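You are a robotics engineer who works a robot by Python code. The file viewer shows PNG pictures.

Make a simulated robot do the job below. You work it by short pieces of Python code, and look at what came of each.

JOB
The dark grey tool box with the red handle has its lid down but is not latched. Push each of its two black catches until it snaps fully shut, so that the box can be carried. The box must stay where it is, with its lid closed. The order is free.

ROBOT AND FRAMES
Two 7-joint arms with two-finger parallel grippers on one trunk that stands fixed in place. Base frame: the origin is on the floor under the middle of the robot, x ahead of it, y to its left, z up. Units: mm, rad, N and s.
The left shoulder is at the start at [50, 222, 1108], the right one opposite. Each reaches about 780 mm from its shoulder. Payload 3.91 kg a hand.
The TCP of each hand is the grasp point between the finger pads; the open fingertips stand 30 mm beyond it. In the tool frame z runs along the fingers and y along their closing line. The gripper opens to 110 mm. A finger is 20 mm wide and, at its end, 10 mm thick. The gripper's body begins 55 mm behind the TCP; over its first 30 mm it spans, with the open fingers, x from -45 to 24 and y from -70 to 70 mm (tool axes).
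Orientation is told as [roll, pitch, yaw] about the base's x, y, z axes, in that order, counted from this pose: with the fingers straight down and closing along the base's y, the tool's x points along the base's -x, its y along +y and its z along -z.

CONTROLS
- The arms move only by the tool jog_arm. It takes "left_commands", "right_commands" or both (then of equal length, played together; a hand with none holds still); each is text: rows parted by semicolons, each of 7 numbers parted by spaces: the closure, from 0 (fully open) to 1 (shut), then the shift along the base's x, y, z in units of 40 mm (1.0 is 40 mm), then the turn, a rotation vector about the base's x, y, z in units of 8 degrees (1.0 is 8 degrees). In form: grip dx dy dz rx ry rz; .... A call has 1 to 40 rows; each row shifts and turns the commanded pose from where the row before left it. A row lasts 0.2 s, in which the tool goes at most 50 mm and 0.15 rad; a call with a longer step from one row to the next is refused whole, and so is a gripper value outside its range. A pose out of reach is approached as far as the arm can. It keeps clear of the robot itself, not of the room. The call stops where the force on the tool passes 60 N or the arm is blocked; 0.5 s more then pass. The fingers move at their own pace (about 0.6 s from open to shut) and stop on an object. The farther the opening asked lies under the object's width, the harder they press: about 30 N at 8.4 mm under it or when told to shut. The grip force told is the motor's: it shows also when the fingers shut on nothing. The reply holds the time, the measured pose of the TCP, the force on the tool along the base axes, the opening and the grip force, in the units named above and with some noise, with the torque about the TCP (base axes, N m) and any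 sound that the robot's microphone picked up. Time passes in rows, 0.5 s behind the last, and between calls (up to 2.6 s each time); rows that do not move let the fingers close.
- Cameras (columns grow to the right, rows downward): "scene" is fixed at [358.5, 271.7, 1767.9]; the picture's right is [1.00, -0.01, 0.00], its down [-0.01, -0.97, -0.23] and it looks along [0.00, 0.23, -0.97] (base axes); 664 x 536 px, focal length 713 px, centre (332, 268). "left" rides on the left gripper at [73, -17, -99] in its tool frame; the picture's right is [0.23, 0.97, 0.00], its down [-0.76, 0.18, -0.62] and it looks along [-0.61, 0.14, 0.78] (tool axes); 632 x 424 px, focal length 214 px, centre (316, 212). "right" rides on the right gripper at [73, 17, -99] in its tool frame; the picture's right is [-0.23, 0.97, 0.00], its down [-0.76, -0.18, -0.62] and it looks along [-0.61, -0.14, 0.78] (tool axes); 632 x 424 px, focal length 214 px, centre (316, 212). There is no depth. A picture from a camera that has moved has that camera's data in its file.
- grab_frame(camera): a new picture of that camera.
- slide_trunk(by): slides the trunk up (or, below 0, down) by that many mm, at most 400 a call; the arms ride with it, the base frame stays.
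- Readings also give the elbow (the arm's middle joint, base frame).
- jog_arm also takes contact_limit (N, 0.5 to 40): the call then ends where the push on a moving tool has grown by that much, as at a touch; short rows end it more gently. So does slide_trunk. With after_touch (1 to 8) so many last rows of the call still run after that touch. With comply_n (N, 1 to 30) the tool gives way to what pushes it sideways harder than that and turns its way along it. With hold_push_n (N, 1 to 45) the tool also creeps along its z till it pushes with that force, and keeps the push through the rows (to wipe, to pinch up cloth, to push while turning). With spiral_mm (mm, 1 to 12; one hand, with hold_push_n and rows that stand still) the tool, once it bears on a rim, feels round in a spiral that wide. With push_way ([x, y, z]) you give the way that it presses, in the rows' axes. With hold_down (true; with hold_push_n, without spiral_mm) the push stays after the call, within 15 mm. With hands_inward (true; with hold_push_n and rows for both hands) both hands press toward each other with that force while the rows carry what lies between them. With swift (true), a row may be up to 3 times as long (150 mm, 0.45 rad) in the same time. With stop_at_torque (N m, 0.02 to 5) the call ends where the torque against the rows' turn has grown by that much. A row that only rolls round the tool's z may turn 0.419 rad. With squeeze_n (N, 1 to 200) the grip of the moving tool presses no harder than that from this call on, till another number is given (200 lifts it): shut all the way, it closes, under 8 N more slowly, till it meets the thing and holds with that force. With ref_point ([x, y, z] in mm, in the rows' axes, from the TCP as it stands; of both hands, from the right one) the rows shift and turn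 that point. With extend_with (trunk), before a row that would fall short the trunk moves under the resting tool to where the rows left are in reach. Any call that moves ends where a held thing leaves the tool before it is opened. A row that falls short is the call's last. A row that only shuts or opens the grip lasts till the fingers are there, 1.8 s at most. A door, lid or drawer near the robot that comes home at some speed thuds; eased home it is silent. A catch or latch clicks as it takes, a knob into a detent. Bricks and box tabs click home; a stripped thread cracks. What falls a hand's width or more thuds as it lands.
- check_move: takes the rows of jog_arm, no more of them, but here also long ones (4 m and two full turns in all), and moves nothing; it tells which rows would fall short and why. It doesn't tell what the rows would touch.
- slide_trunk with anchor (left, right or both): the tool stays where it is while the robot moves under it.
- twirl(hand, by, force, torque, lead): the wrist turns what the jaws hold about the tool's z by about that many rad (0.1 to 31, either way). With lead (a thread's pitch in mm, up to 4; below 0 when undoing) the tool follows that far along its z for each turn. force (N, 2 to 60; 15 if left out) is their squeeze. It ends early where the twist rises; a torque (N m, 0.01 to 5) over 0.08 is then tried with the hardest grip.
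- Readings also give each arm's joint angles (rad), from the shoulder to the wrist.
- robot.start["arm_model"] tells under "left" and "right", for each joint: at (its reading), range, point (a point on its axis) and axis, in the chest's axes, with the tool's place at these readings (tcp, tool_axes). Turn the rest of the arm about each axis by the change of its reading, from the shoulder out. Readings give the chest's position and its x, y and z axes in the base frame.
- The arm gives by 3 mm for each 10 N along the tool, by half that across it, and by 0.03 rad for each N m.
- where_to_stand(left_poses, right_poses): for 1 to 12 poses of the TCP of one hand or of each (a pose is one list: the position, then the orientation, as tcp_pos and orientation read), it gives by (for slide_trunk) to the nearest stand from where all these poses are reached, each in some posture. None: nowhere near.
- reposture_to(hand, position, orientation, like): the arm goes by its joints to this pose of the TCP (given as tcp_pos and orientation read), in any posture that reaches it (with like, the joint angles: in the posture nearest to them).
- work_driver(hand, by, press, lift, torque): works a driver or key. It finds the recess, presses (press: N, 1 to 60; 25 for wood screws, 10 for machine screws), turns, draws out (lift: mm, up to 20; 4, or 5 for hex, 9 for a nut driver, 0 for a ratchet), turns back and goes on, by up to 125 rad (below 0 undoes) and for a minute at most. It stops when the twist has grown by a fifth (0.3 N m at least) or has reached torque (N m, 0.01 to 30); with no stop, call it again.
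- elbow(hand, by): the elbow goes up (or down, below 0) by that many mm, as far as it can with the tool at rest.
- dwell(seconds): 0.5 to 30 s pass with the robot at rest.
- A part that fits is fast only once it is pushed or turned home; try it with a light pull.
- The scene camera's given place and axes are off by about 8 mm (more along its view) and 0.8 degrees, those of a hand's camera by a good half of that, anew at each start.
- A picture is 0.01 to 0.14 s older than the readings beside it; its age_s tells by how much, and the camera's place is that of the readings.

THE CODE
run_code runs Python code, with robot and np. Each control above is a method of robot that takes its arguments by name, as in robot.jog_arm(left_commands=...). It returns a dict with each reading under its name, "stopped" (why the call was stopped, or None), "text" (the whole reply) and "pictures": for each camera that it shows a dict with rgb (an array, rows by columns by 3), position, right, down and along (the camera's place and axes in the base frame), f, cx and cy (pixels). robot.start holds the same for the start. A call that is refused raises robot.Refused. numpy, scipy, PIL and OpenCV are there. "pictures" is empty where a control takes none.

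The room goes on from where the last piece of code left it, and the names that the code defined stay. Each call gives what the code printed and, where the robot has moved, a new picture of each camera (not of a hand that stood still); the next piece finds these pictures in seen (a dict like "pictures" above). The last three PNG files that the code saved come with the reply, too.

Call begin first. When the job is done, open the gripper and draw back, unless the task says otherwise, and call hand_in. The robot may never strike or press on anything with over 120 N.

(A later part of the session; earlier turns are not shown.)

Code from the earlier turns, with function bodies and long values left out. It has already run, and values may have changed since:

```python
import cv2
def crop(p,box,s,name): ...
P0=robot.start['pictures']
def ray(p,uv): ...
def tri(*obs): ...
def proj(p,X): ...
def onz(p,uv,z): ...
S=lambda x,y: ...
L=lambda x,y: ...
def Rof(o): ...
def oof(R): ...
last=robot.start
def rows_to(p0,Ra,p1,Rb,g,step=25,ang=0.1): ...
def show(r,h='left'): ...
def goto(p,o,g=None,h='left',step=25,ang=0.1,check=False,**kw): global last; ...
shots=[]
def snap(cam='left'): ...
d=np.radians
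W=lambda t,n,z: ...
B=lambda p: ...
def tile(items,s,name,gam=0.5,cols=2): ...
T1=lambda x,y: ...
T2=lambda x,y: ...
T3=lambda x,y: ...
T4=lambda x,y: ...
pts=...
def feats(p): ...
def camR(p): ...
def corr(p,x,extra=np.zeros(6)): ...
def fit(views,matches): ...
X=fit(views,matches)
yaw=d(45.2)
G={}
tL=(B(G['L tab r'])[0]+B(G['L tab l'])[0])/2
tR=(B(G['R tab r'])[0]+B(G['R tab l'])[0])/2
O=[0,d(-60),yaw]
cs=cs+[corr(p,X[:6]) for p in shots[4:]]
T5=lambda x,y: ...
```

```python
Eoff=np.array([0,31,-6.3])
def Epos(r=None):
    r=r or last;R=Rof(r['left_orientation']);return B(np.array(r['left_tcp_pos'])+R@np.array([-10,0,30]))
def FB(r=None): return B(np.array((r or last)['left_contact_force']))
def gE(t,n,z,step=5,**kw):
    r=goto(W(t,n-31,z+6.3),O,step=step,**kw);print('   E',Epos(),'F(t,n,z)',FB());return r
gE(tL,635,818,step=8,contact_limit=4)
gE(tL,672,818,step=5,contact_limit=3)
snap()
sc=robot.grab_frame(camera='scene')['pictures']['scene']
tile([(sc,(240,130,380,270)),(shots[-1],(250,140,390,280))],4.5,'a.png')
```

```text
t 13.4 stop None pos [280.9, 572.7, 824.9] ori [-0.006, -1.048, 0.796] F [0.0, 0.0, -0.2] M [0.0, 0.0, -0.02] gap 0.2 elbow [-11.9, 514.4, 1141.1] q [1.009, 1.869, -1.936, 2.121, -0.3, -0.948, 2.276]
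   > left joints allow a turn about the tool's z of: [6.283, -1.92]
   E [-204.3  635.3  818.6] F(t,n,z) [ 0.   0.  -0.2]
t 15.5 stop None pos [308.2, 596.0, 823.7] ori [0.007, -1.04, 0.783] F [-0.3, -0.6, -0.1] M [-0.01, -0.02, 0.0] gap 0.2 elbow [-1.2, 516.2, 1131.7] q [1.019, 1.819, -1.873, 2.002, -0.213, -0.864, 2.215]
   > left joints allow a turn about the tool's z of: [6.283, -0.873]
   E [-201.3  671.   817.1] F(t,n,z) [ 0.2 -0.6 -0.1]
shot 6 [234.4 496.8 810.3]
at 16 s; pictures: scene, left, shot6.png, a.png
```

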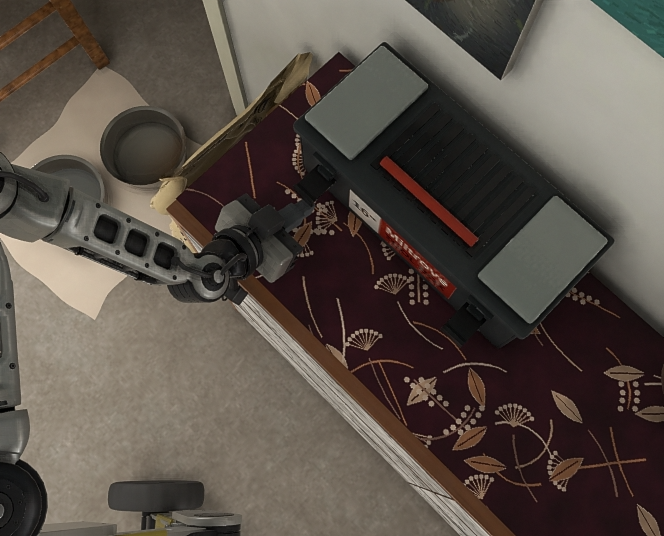

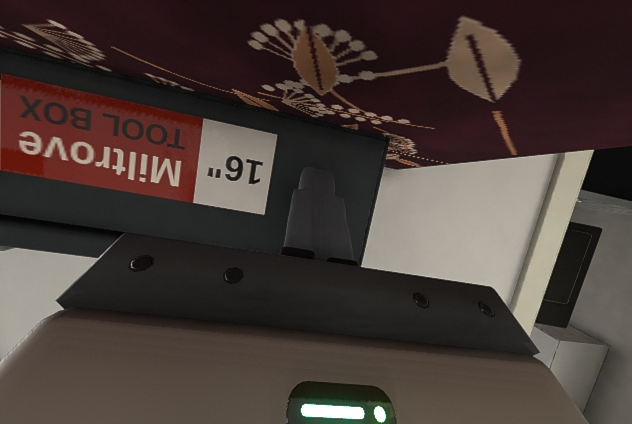

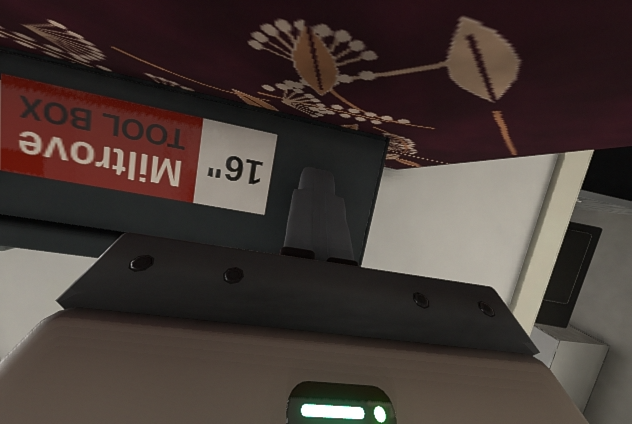

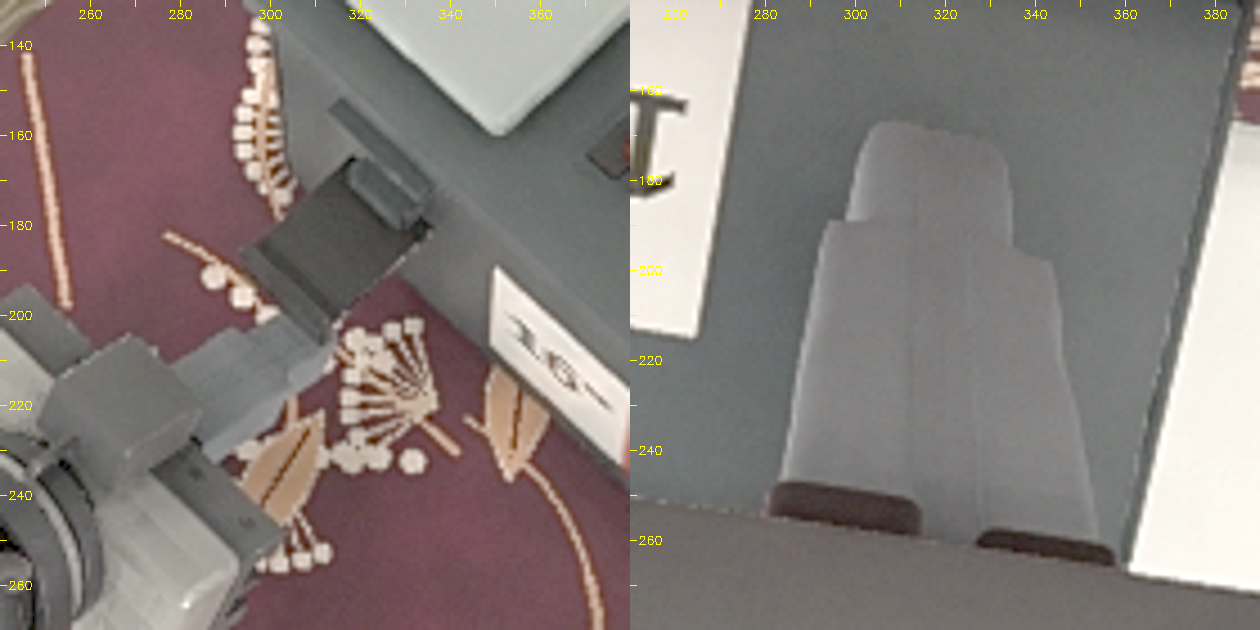

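```python
def rel(steps,g=1,**kw):
    global last
    rows=[]
    for (dt,dn,dz,k) in steps:
        v=W(dt,dn,dz)/k/40
        rows+=['%.3f %.5f %.5f %.5f 0 0 0'%(g,*v)]*k
    last=robot.jog_arm(left_commands=';'.join(rows),**kw);show(last);print('   E',Epos(),'F(t,n,z)',FB());return last
def look(box=(240,130,380,270)):
    sc=robot.grab_frame(camera='scene')['pictures']['scene']
    tile([(P0['scene'],box),(sc,box)],4.5,'a.png');return sc
rel([(-1,1,14,4),(0,2,16,5)],contact_limit=5)
rel([(0,4,14,5),(0,0,0,3)],contact_limit=5)
look();
```

```text
t 17.7 stop None pos [309.8, 599.6, 854.7] ori [0.006, -1.041, 0.784] F [0.0, -0.2, -0.6] M [-0.03, 0.0, 0.04] gap 0.2 elbow [-15.0, 512.0, 1142.8] q [1.019, 1.895, -1.778, 2.054, -0.112, -0.829, 2.098]
   > left joints allow a turn about the tool's z of: [6.283, -2.269]
   E [-202.7  674.7  848.2] F(t,n,z) [ 0.1 -0.1 -0.6]
t 19.5 stop None pos [313.3, 603.5, 868.1] ori [0.008, -1.042, 0.781] F [0.1, -0.3, -0.3] M [0.0, -0.04, 0.0] gap 0.2 elbow [-21.4, 506.4, 1150.5] q [1.016, 1.922, -1.733, 2.065, -0.059, -0.81, 2.046]
   > left joints allow a turn about the tool's z of: [6.283, -2.269]
   E [-202.9  679.9  861.6] F(t,n,z) [ 0.3 -0.1 -0.3]
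at 20 s; pictures: scene, left, a.png
```

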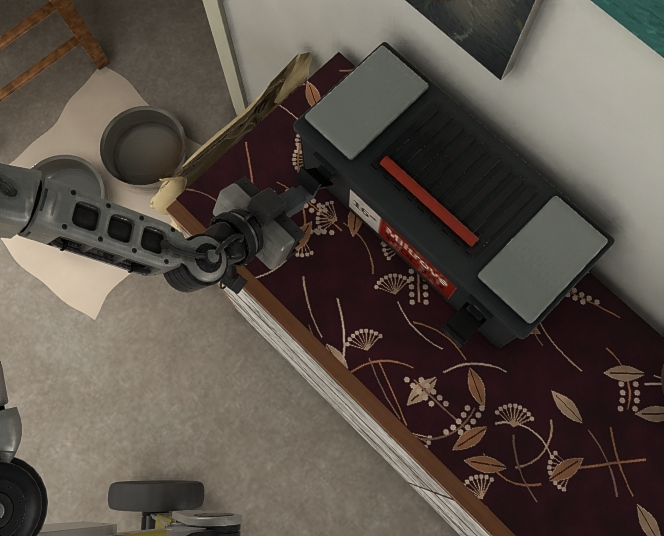

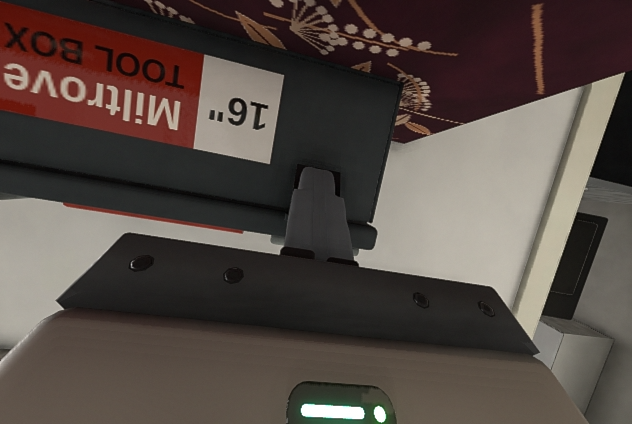

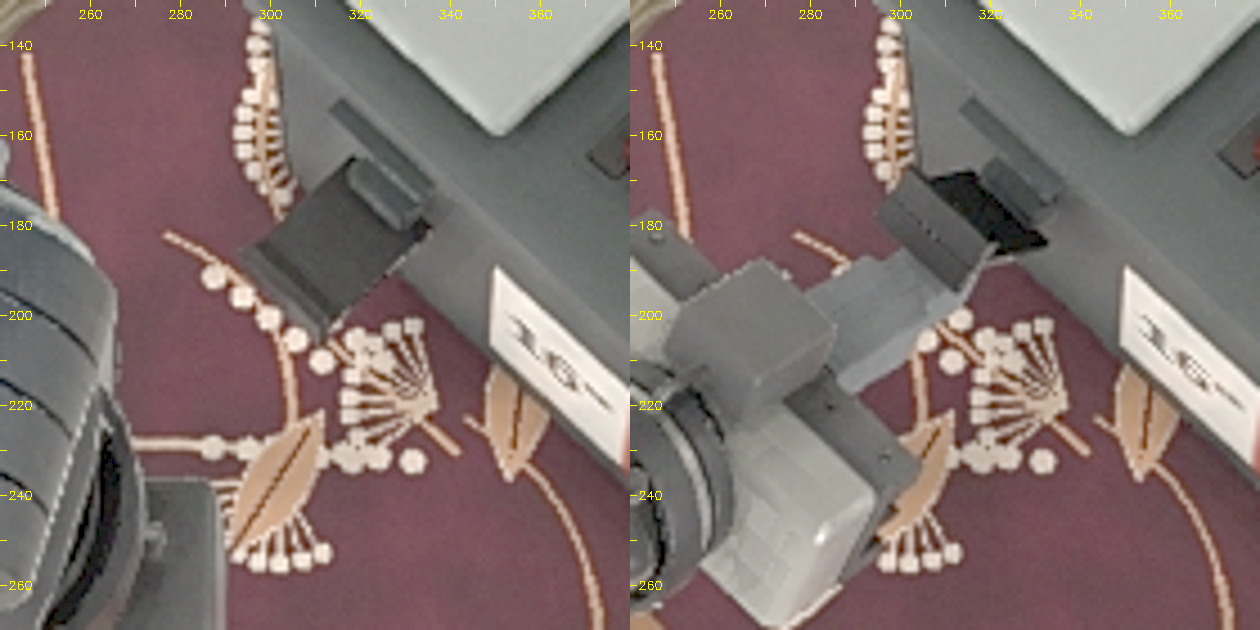

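```python
rel([(0,4,13,5),(0,4,5,3)],contact_limit=4)
if not last['stopped']: rel([(0,8,2,8)],contact_limit=3)
last=robot.dwell(seconds=0.6);show(last);print(Epos(),FB())
look();
```

```text
t 21.5 stop None pos [317.9, 607.8, 885.8] ori [0.007, -1.039, 0.787] F [0.3, 0.0, -0.5] M [-0.05, -0.04, -0.04] gap 0.2 elbow [-31.2, 502.8, 1155.1] q [1.009, 1.948, -1.66, 2.066, 0.028, -0.784, 1.963]
   > left joints allow a turn about the tool's z of: [6.283, -2.443]
   E [-202.9  686.2  879.2] F(t,n,z) [ 0.2  0.2 -0.5]
t 23.5 stop None pos [323.3, 615.1, 887.4] ori [0.007, -1.04, 0.784] F [-0.1, 0.0, -0.6] M [-0.01, 0.01, -0.03] gap 0.2 elbow [-25.9, 507.6, 1155.1] q [1.007, 1.936, -1.644, 2.039, 0.047, -0.768, 1.948]
   > left joints allow a turn about the tool's z of: [6.283, -2.443]
   > heard: click
   E [-204.1  695.2  880.8] F(t,n,z) [-0.1 -0.1 -0.6]
t 24.1 stop None pos [323.1, 615.3, 887.4] ori [0.007, -1.04, 0.784] F [0.0, -0.4, 0.0] M [0.0, 0.0, -0.01] gap 0.2 elbow [-25.9, 507.6, 1155.1] q [1.007, 1.936, -1.644, 2.039, 0.047, -0.768, 1.948]
[-204.4  695.2  880.8] [ 0.3 -0.3  0. ]
at 24 s; pictures: scene, left, a.png
```

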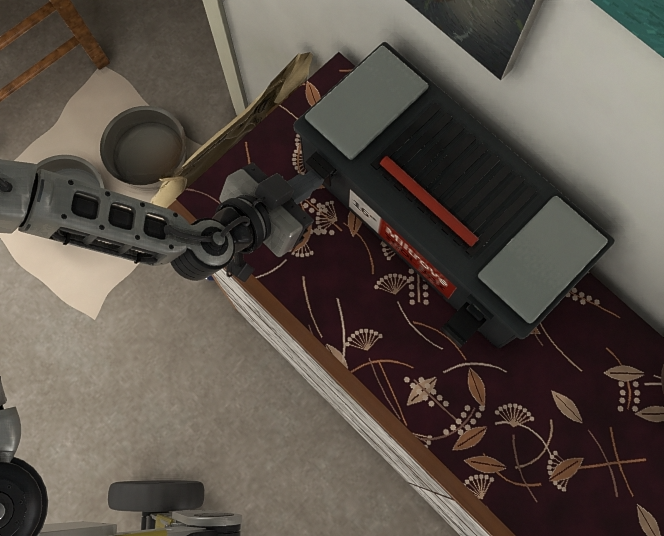

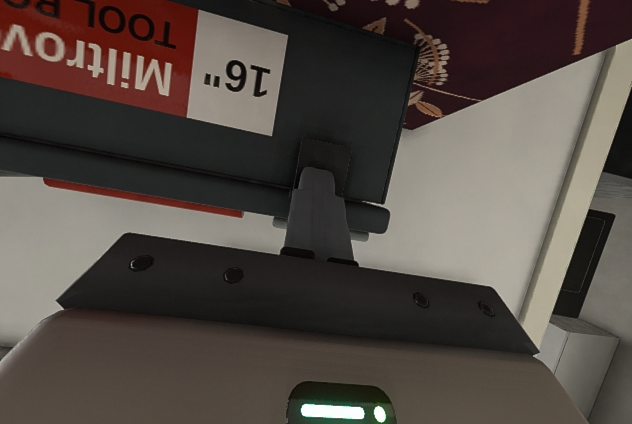

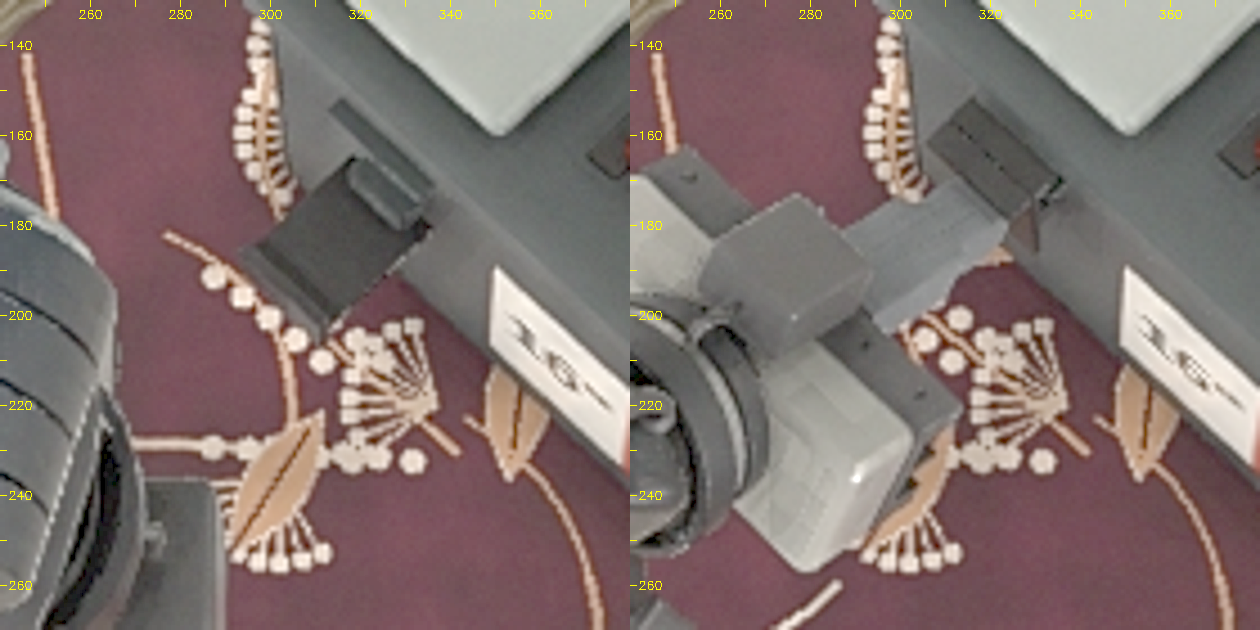

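```python
rel([(0,6,0,10)],contact_limit=4)
last=robot.dwell(seconds=0.6);show(last);print(Epos(),FB())
look();
```

```text
t 26.2 stop stopped in row 8 (left hand): the force on the tool changed by as much as was asked; the commanded pose now lies on the row's line, as far along as the tool got pos [323.4, 615.6, 888.3] ori [0.008, -1.039, 0.785] F [-0.3, 0.2, 0.1] M [0.02, 0.0, -0.01] gap 0.2 elbow [-24.0, 508.1, 1154.5] q [1.005, 1.934, -1.641, 2.032, 0.051, -0.764, 1.944]
   > left joints allow a turn about the tool's z of: [6.283, -2.443]
   > stopped in row 8 (left hand): the force on the tool changed by as much as was asked; the commanded pose now lies on the row's line, as far along as the tool got
   E [-204.4  695.6  881.7] F(t,n,z) [-0.4 -0.1  0.1]
t 26.8 stop None pos [323.5, 615.4, 888.3] ori [0.008, -1.039, 0.785] F [-0.1, 0.3, 0.6] M [-0.01, -0.02, 0.01] gap 0.2 elbow [-24.0, 508.1, 1154.5] q [1.005, 1.934, -1.642, 2.032, 0.051, -0.764, 1.944]
[-204.2  695.5  881.7] [-0.3  0.1  0.6]
at 27 s; pictures: scene, a.png
```

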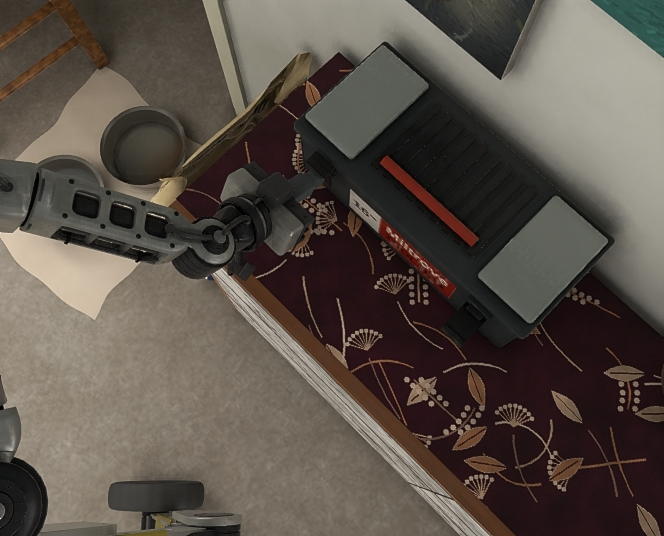

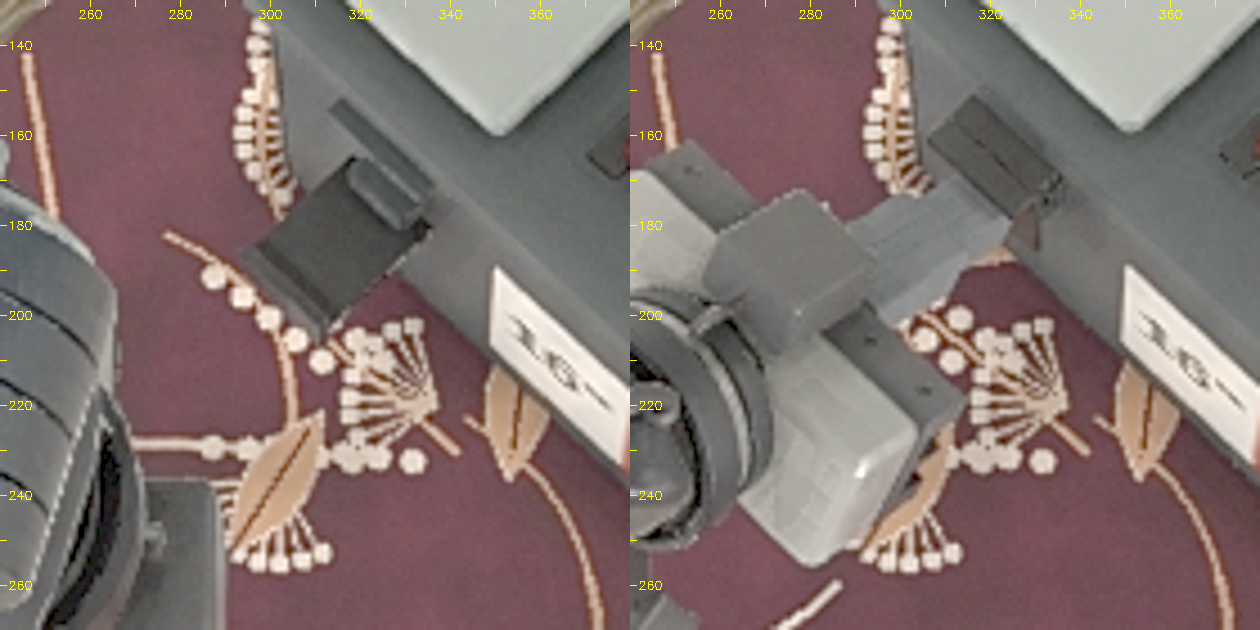

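```python
rel([(0,-20,-2,4),(0,-60,0,5)])
goto(W(-110,575,880),O,g=0,step=15);snap()
tile([(shots[-1],(380,120,520,260))],6,'b.png',cols=1,gam=0.45)
goto(W(tR,585,860),O,g=1,check=True)
goto(W(tR,585,860),O,g=1,step=20);snap()
```

```text
t 28.9 stop None pos [267.3, 560.8, 886.0] ori [0.006, -1.042, 0.785] F [0.0, 0.2, -0.5] M [-0.02, -0.01, -0.04] gap 0.2 elbow [-58.0, 488.7, 1170.1] q [1.007, 2.068, -1.782, 2.309, -0.133, -0.911, 2.077]
   > left joints allow a turn about the tool's z of: [6.283, -2.094]
   E [-205.6  617.2  879.5] F(t,n,z) [-0.1  0.1 -0.5]
t 30.7 stop None pos [327.3, 483.7, 879.3] ori [-0.005, -1.049, 0.795] F [-0.8, 0.5, 0.6] M [-0.03, 0.0, 0.0] gap 110.1 elbow [17.2, 517.7, 1124.8] q [1.033, 1.756, -1.709, 2.381, -0.005, -1.29, 2.014]
   > left joints allow a turn about the tool's z of: [5.061, -1.047]
shot 7 [255.7 383.7 864.7]
every row is in reach
t 33.2 stop None pos [462.8, 362.1, 862.8] ori [0.007, -1.047, 0.784] F [-0.6, 0.5, 0.3] M [-0.01, -0.01, 0.02] gap 0.0 elbow [195.4, 473.0, 1042.5] q [1.131, 1.072, -1.607, 2.059, 0.183, -1.658, 1.932]
   > left joints allow a turn about the tool's z of: [5.411, -2.443]
shot 8 [391.3 261.9 846.3]
at 33 s; pictures: scene, left, shot7.png, b.png, shot8.png
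```

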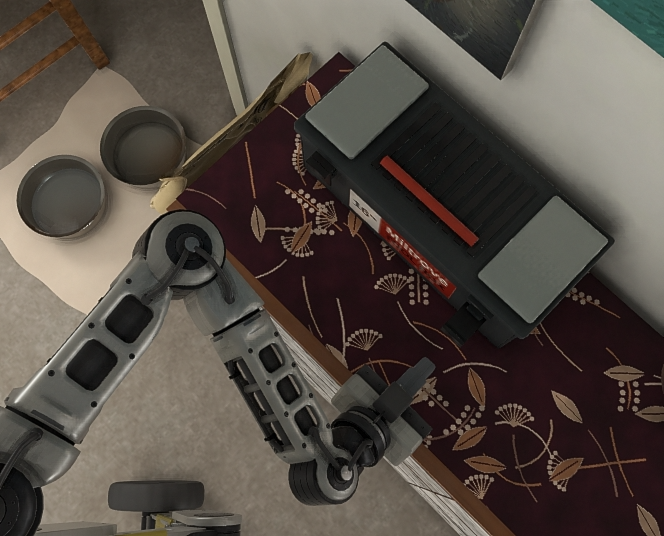

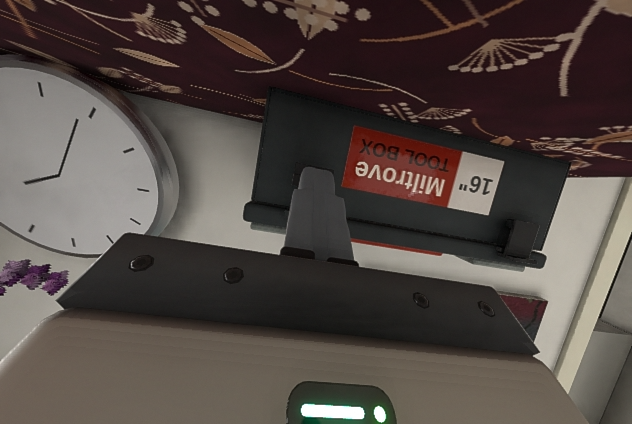

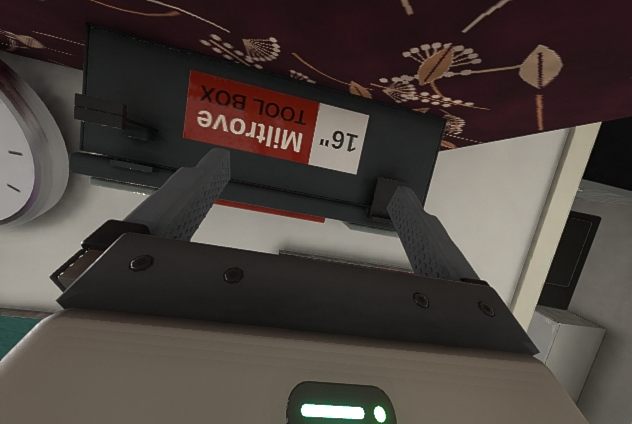

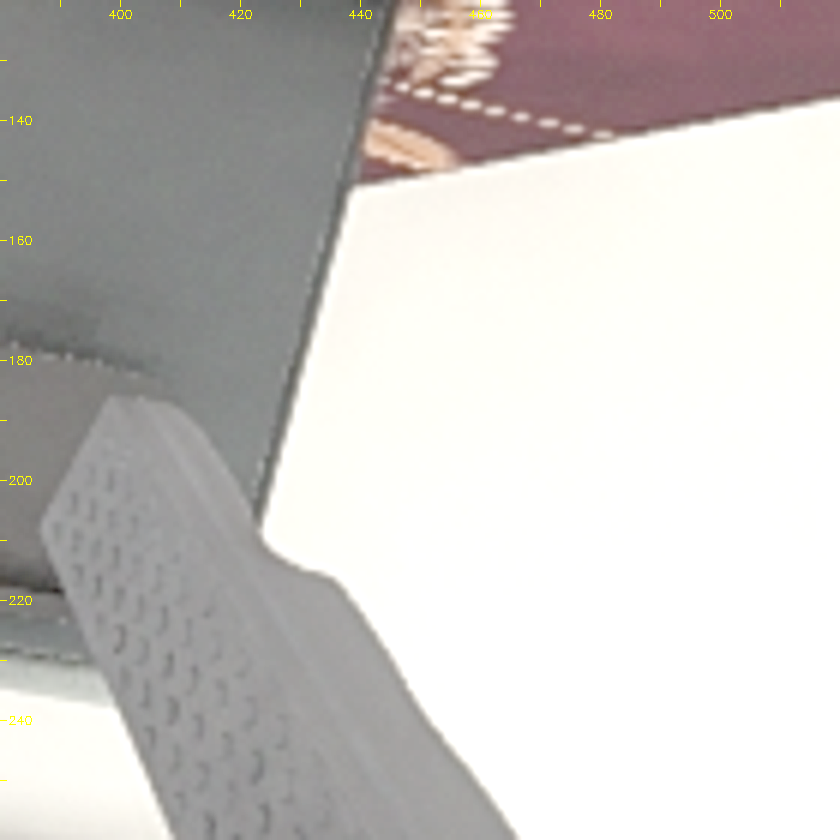

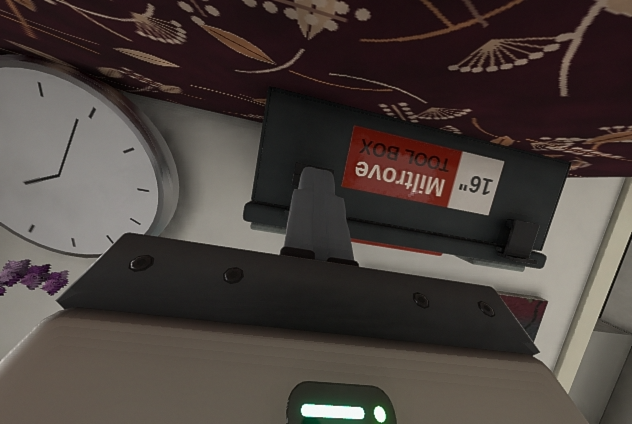

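```python
e=Epos();print(e)
rel([(tR-e[0],635-e[1],817.5-e[2],8)],contact_limit=4)
if not last['stopped']:
    e=Epos();rel([(tR-e[0],671-e[1],817-e[2],8)],contact_limit=3)
if not last['stopped']:
    rel([(0,1,14,4),(0,2,16,5),(0,4,14,5)],contact_limit=5)
look((400,260,540,400));
```

```text
[ 73.2 614.  856.5]
t 35.3 stop None pos [482.7, 374.8, 821.3] ori [0.007, -1.046, 0.781] F [-0.5, 0.3, -0.5] M [0.0, 0.0, 0.0] gap 0.0 elbow [198.8, 467.6, 1024.0] q [1.066, 1.028, -1.621, 1.904, 0.127, -1.539, 1.965]
   > left joints allow a turn about the tool's z of: [5.411, -2.269]
   E [ 78.4 637.  814.9] F(t,n,z) [-0.6 -0.1 -0.5]
t 37.3 stop None pos [503.5, 402.8, 823.4] ori [0.005, -1.046, 0.785] F [0.1, -0.5, 0.2] M [0.01, -0.01, -0.01] gap 0.0 elbow [198.9, 471.6, 1032.1] q [1.108, 1.047, -1.635, 1.813, 0.155, -1.431, 1.934]
   > left joints allow a turn about the tool's z of: [5.411, -2.443]
   E [ 73.4 671.6 817. ] F(t,n,z) [ 0.4 -0.3  0.2]
t 40.6 stop None pos [508.1, 406.0, 866.9] ori [0.005, -1.046, 0.785] F [1.6, 0.3, -0.4] M [0.0, 0.0, -0.01] gap 0.0 elbow [190.8, 478.3, 1048.1] q [1.173, 1.096, -1.574, 1.876, 0.229, -1.464, 1.833]
   > left joints allow a turn about the tool's z of: [5.236, -2.618]
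   E [ 74.4 677.1 860.5] F(t,n,z) [ 0.9  1.3 -0.4]
at 41 s; pictures: scene, left, a.png
```

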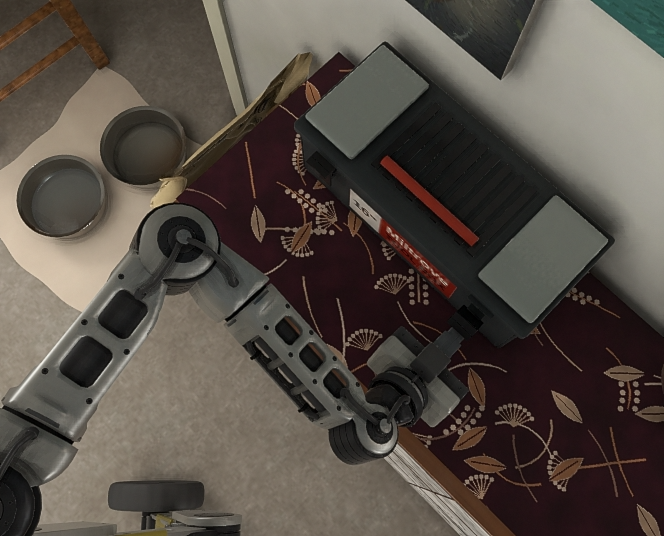

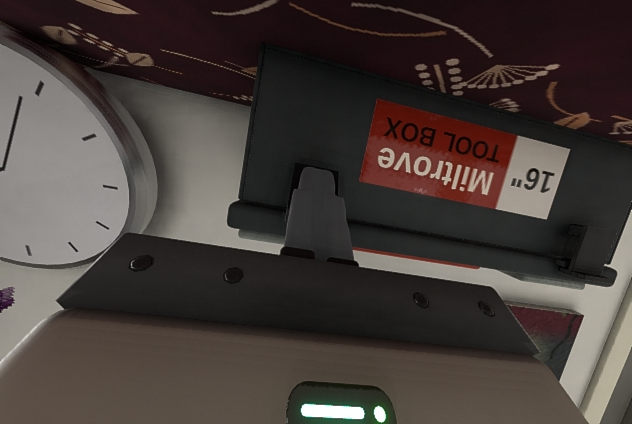

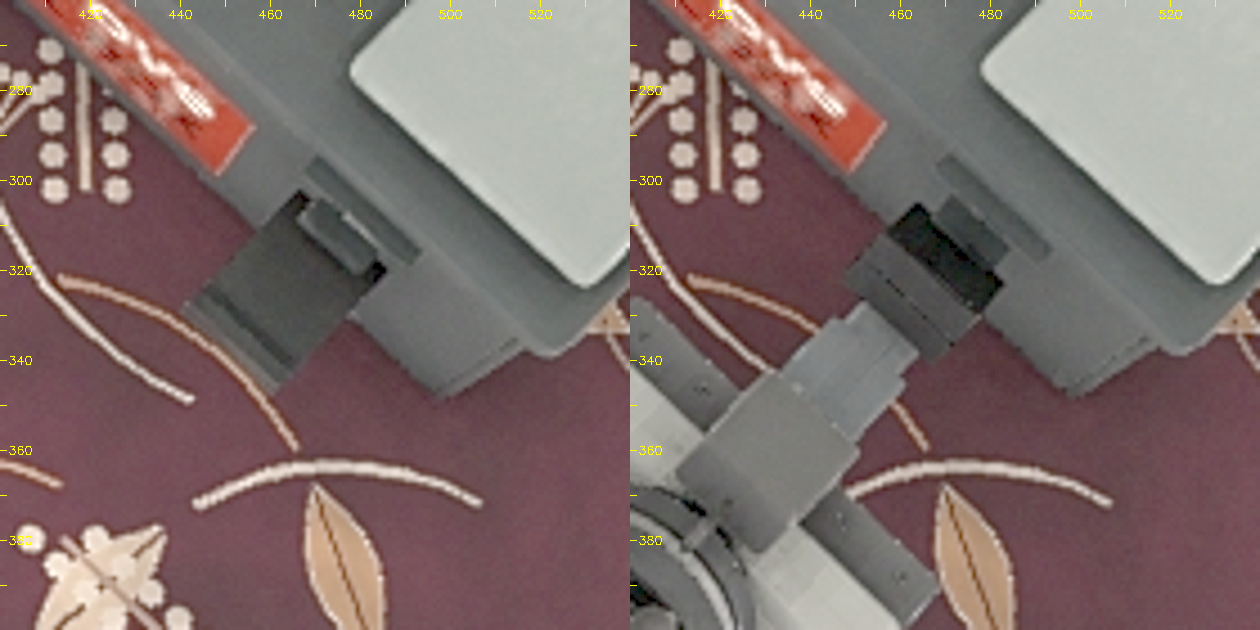

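```python
rel([(0,5,13.5,5),(0,4,5,3)],contact_limit=4)
if not last['stopped']:
    e=Epos();rel([(0,695-e[1],881-e[2],9)],contact_limit=3.5)
last=robot.dwell(seconds=0.6);show(last);print(Epos(),FB())
look((400,260,540,400));
```

```text
t 42.6 stop None pos [514.8, 412.4, 886.2] ori [0.005, -1.046, 0.785] F [-0.1, -0.7, -0.5] M [0.04, -0.03, -0.01] gap 0.0 elbow [189.4, 481.3, 1055.0] q [1.203, 1.112, -1.546, 1.873, 0.264, -1.457, 1.782]
   > left joints allow a turn about the tool's z of: [5.236, -2.618]
   E [ 74.7 686.3 879.8] F(t,n,z) [ 0.4 -0.6 -0.5]
t 44.7 stop None pos [521.3, 418.4, 887.5] ori [0.004, -1.047, 0.782] F [-0.3, -0.3, -0.9] M [0.02, -0.03, -0.02] gap 0.0 elbow [189.4, 481.3, 1055.0] q [1.204, 1.112, -1.539, 1.843, 0.269, -1.433, 1.766]
   > left joints allow a turn about the tool's z of: [5.061, -2.967]
   > heard: click
   E [ 75.2 695.2 881.2] F(t,n,z) [-0.  -0.4 -0.9]
t 45.3 stop None pos [521.3, 418.4, 887.5] ori [0.007, -1.045, 0.783] F [-0.4, -0.9, 0.3] M [-0.01, 0.0, 0.05] gap 0.0 elbow [189.4, 481.3, 1055.0] q [1.204, 1.11, -1.539, 1.843, 0.269, -1.433, 1.766]
[ 75.1 695.2 881.1] [ 0.4 -0.9  0.3]
at 45 s; pictures: scene, left, a.png
```

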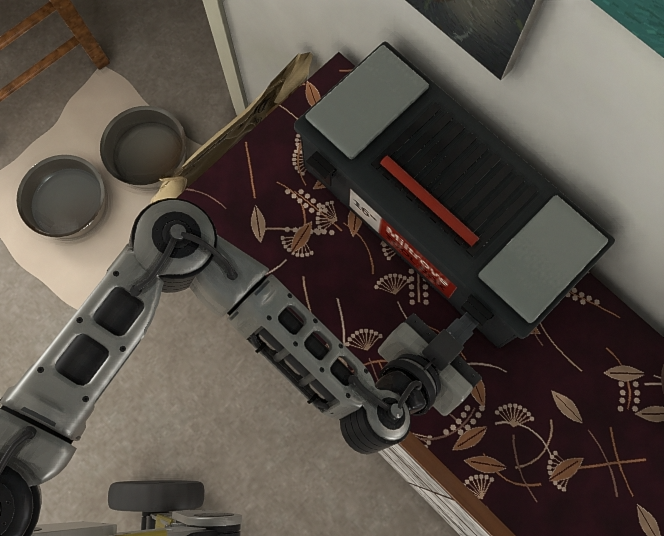

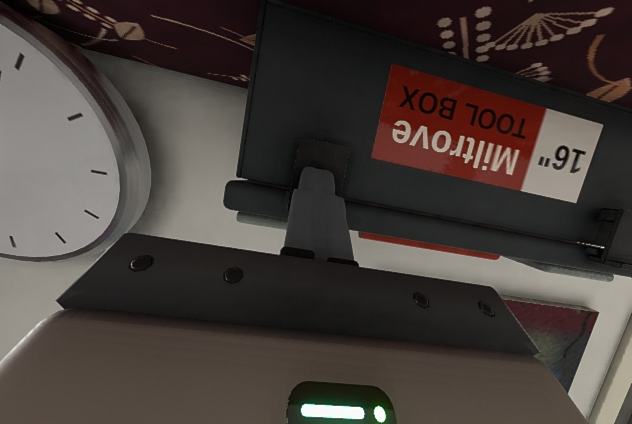

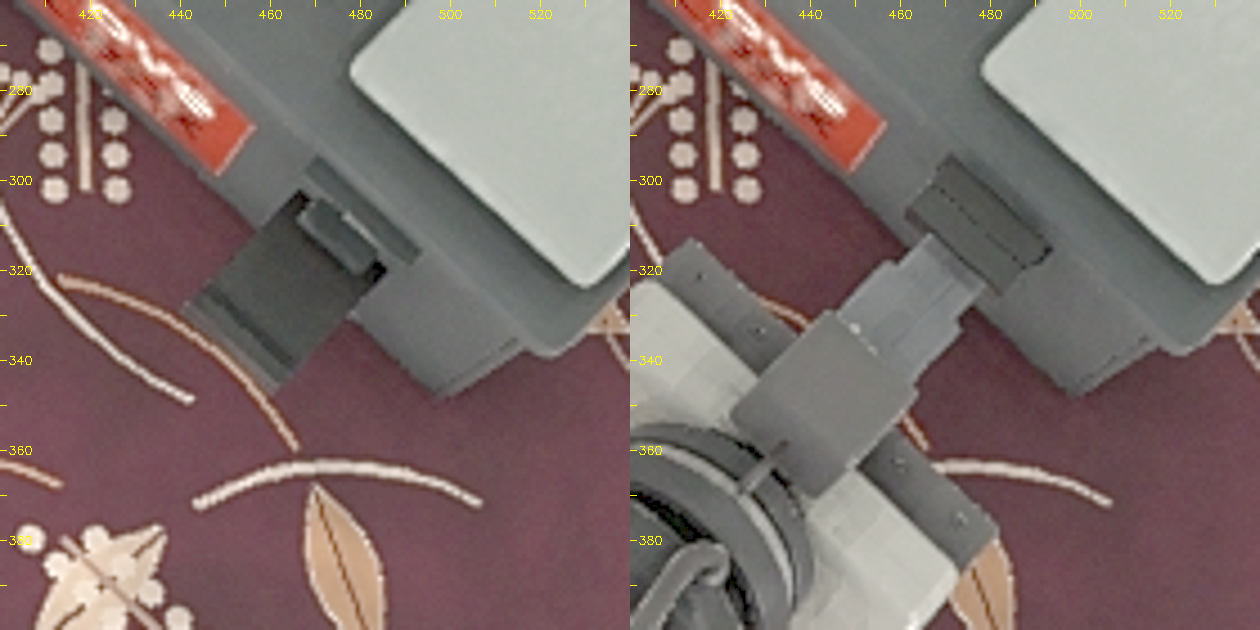

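```python
rel([(0,5,0,10)],contact_limit=3)
rel([(0,-20,-2,4),(0,-40,0,4)])
a=snap()
goto(W(-190,610,885),O,g=1,step=20);b=snap()
ca,cb=corr(a,X[:6]),corr(b,X[:6])
def around(c,P,w=45):
    u=proj(c,P);x=int(np.clip(u[0]-w,0,632-2*w));y=int(u[1]-w);return (x,y,x+2*w,y+2*w)
tile([(a,around(ca,W(tL,697,872))),(b,around(cb,W(tR,697,872)))],7,'a.png',gam=0.45)
```

```text
t 47.0 stop stopped in row 6 (left hand): the force on the tool changed by as much as was asked; the commanded pose now lies on the row's line, as far along as the tool got pos [521.8, 418.7, 887.8] ori [0.005, -1.045, 0.784] F [0.1, 0.2, -0.7] M [0.03, -0.04, 0.02] gap 0.0 elbow [189.4, 481.3, 1055.0] q [1.203, 1.11, -1.538, 1.841, 0.269, -1.431, 1.765]
   > left joints allow a turn about the tool's z of: [5.061, -2.967]
   > stopped in row 6 (left hand): the force on the tool changed by as much as was asked; the commanded pose now lies on the row's line, as far along as the tool got
   E [ 75.2 695.7 881.4] F(t,n,z) [-0.1  0.2 -0.7]
t 49.0 stop None pos [479.5, 375.0, 885.1] ori [0.007, -1.044, 0.782] F [0.2, 0.7, 0.0] M [0.02, 0.04, 0.0] gap 0.0 elbow [190.7, 478.5, 1048.0] q [1.155, 1.105, -1.539, 2.037, 0.227, -1.616, 1.845]
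   > left joints allow a turn about the tool's z of: [5.236, -2.443]
   E [ 76.  634.9 878.7] F(t,n,z) [-0.4  0.6  0. ]
shot 9 [406.1 278.3 870.6]
t 52.2 stop None pos [294.5, 570.0, 885.2] ori [0.006, -1.046, 0.78] F [-0.5, 0.6, -0.8] M [0.01, 0.01, 0.01] gap 0.0 elbow [-42.3, 499.7, 1160.3] q [1.005, 2.0, -1.721, 2.232, -0.063, -0.895, 2.033]
   > left joints allow a turn about the tool's z of: [6.283, -2.094]
shot 10 [220.2 469.9 870.3]
at 52 s; pictures: scene, left, shot9.png, shot10.png, a.png
```

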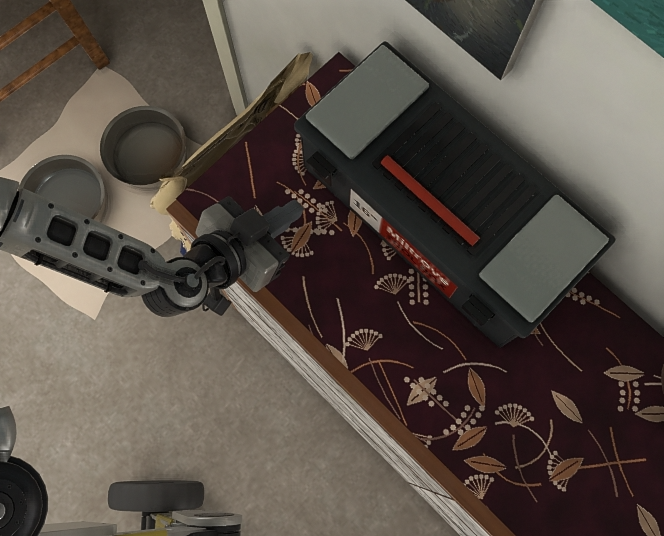

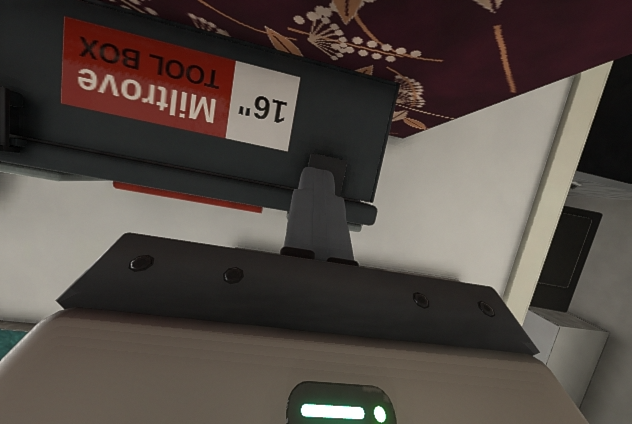

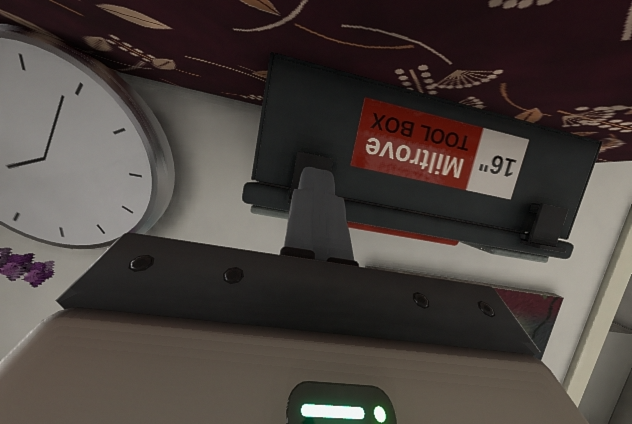

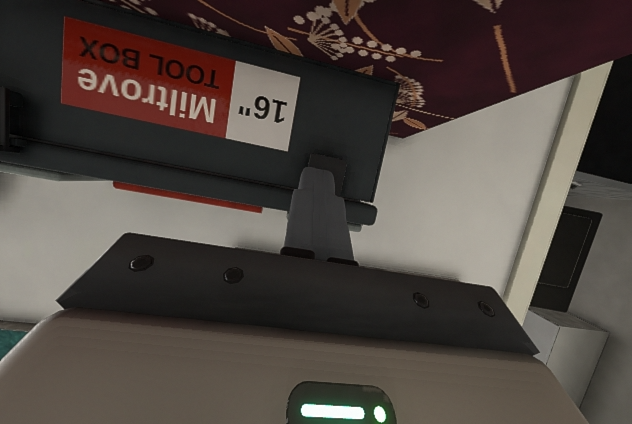

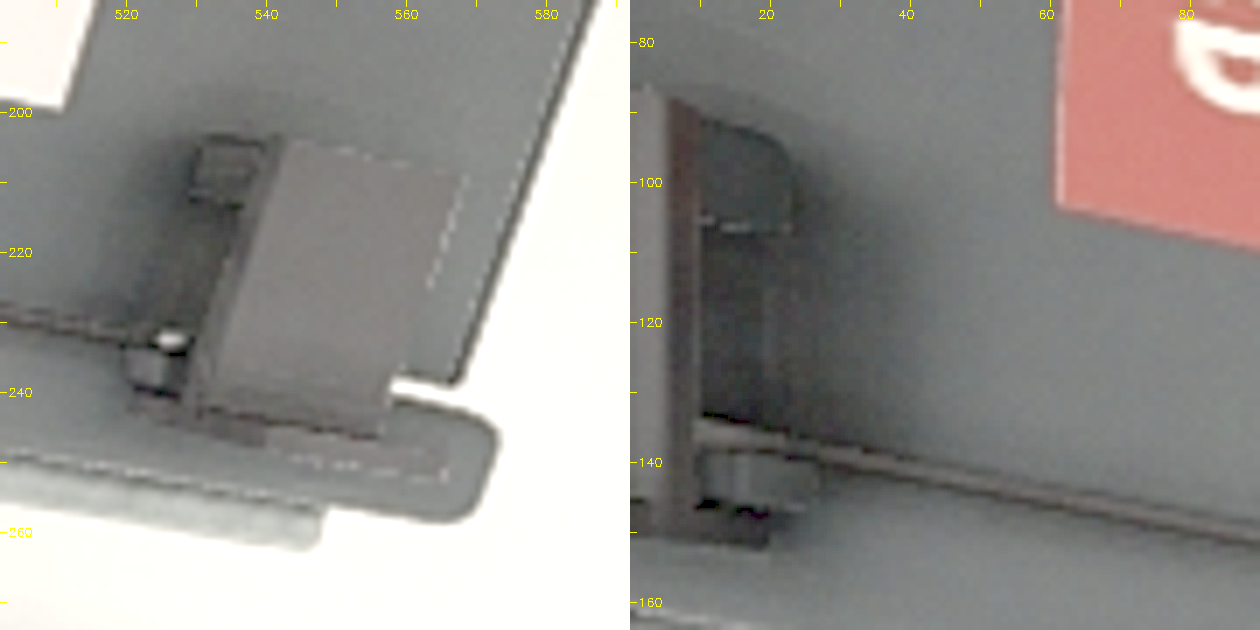

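```python
goto(W(-150,540,930),O,g=1,step=20)
goto(W(-100,510,1060),[0,d(-25),yaw],g=0,step=20,ang=0.08)
last=robot.dwell(seconds=2);show(last)
sc=robot.grab_frame(camera='scene')['pictures']['scene']
g0=cv2.cvtColor(P0['scene']['rgb'],cv2.COLOR_RGB2GRAY);g1=cv2.cvtColor(sc['rgb'],cv2.COLOR_RGB2GRAY)
pp=np.float32([[350,159],[383,46],[428,87],[479,276],[531,323],[607,240],[556,196],[386,160],[474,243],[365,340]])
q,st,_=cv2.calcOpticalFlowPyrLK(g0,g1,pp,None,winSize=(17,17))
print((q-pp).round(2), 'mm/px ~1.25')
tile([(sc,(280,130,380,230)),(sc,(430,260,530,360))],6,'a.png')
```

```text
t 53.5 stop None pos [278.3, 504.2, 922.0] ori [-0.005, -1.05, 0.793] F [-0.6, 0.6, 0.2] M [-0.02, 0.01, 0.0] gap 0.0 elbow [-55.1, 491.0, 1174.5] q [1.002, 2.066, -1.66, 2.513, 0.0, -1.11, 1.981]
   > left hand out of reach, approached as far as the arm can: row 5 (row 5: joint 4 at its end (1 is at the shoulder); short by 19.0 mm and 0.0 rad)
   > left joints allow a turn about the tool's z of: [6.109, -2.094]
t 54.5 stop None pos [277.6, 504.7, 921.3] ori [0.005, -1.047, 0.784] F [-0.4, -0.9, -0.3] M [0.02, 0.03, 0.0] gap 110.1 elbow [-56.3, 493.0, 1173.8] q [1.0, 2.066, -1.648, 2.512, 0.019, -1.108, 1.967]
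   > left hand out of reach, approached as far as the arm can: row 1 (row 1: joint 4 at its end (1 is at the shoulder); short by 19.0 mm and 0.07 rad)
   > left joints allow a turn about the tool's z of: [6.109, -2.094]
t 56.5 stop None pos [277.8, 505.0, 921.5] ori [0.005, -1.047, 0.784] F [-0.1, -0.6, -0.5] M [0.02, 0.02, 0.02] gap 110.1 elbow [-56.2, 494.4, 1173.7] q [1.0, 2.066, -1.648, 2.512, 0.019, -1.108, 1.967]
[[ 1.07 -0.5 ]
 [ 0.71 -0.63]
 [ 0.81 -0.68]
 [ 1.24 -0.96]
 [ 0.89 -0.97]
 [ 1.13 -1.21]
 [ 0.95 -1.17]
 [ 0.93 -0.86]
 [ 1.21 -0.89]
 [-0.   -0.01]] mm/px ~1.25
at 57 s; pictures: scene, left, a.png
```

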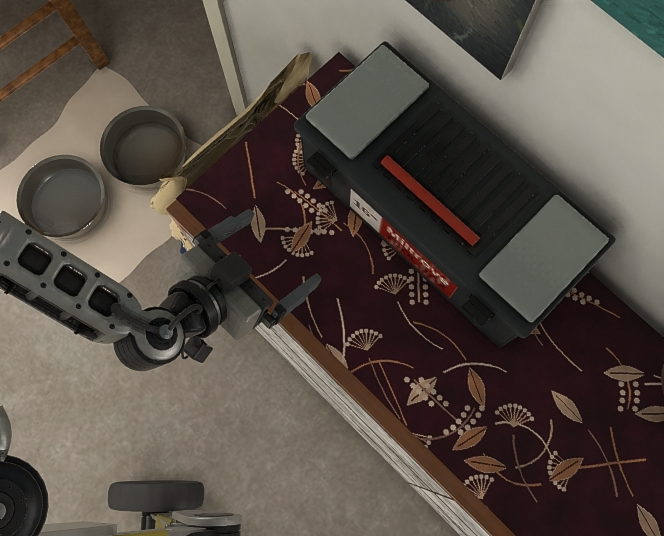

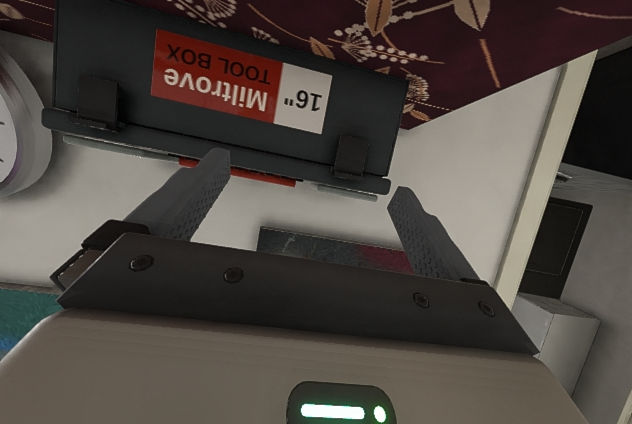

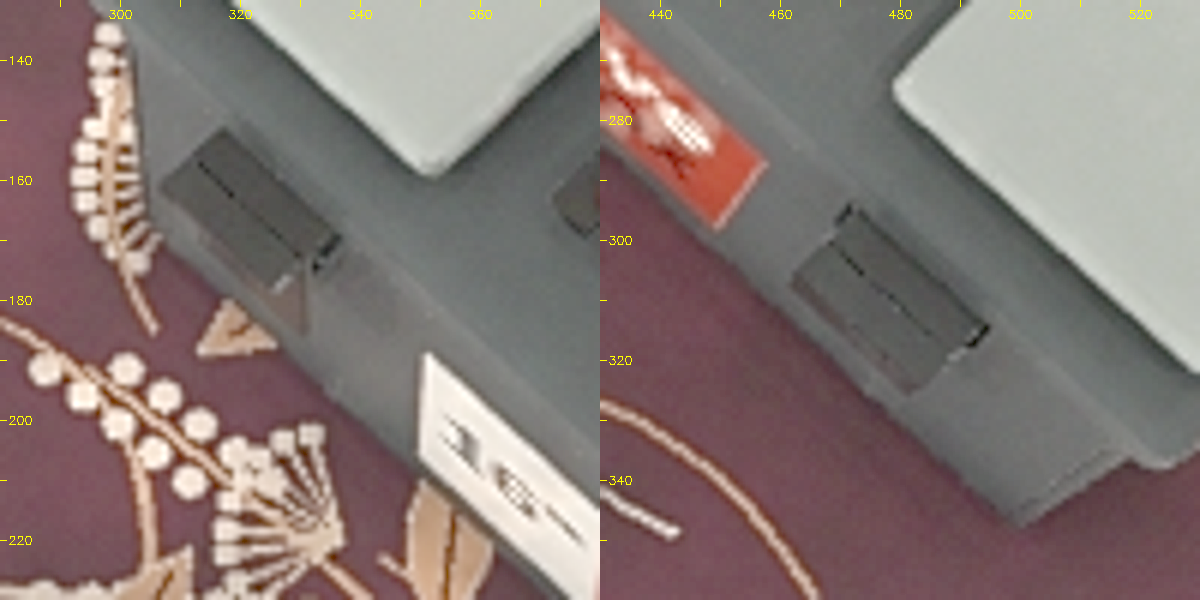

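```python
tgt=([340,440,1050],[0,d(-25),yaw])
rows=rows_to(np.array(last['left_tcp_pos']),Rof(last['left_orientation']),W(-80,570,940),Rof([0,d(-40),yaw]),0,15,0.06)+rows_to(W(-80,570,940),Rof([0,d(-40),yaw]),tgt[0],Rof(tgt[1]),0,20,0.06)
t=robot.check_move(left_commands=';'.join(rows))['text'];print(t)
if 'every row' in t:
    last=robot.jog_arm(left_commands=';'.join(rows));show(last)
```

```text
every row is in reach
t 59.4 stop None pos [341.7, 437.0, 1051.6] ori [-0.002, -0.432, 0.791] F [0.5, -0.2, 1.2] M [-0.03, 0.02, -0.01] gap 110.1 elbow [56.0, 520.1, 1120.3] q [1.267, 1.621, -0.829, 2.18, 1.405, -1.815, 1.274]
   > left joints allow a turn about the tool's z of: [4.189, -1.571]
at 59 s; pictures: scene, left
```

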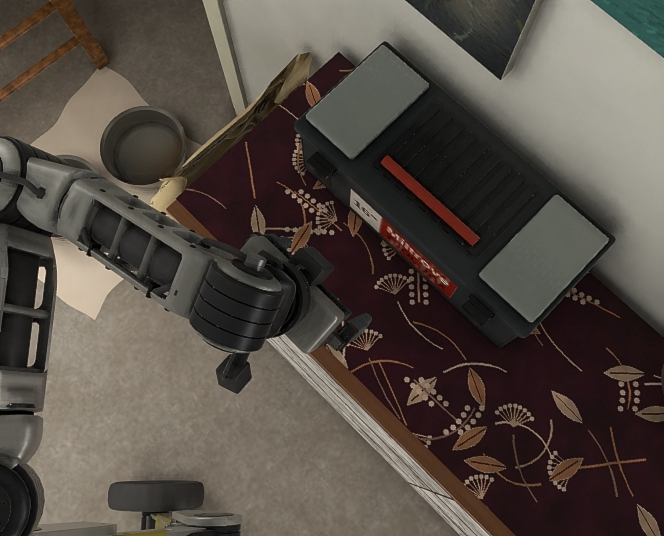

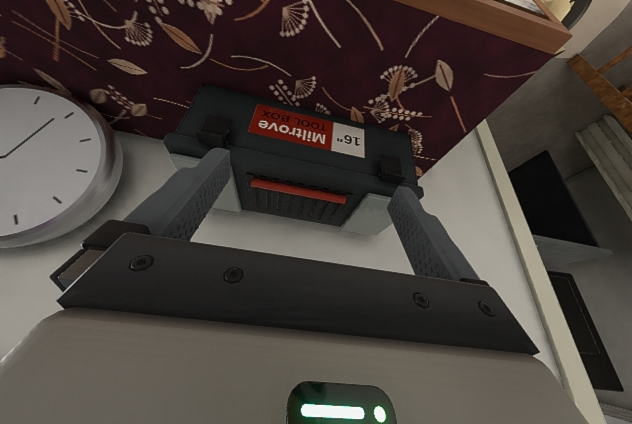

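Request:
hand_in()

```text
Handed in.
```

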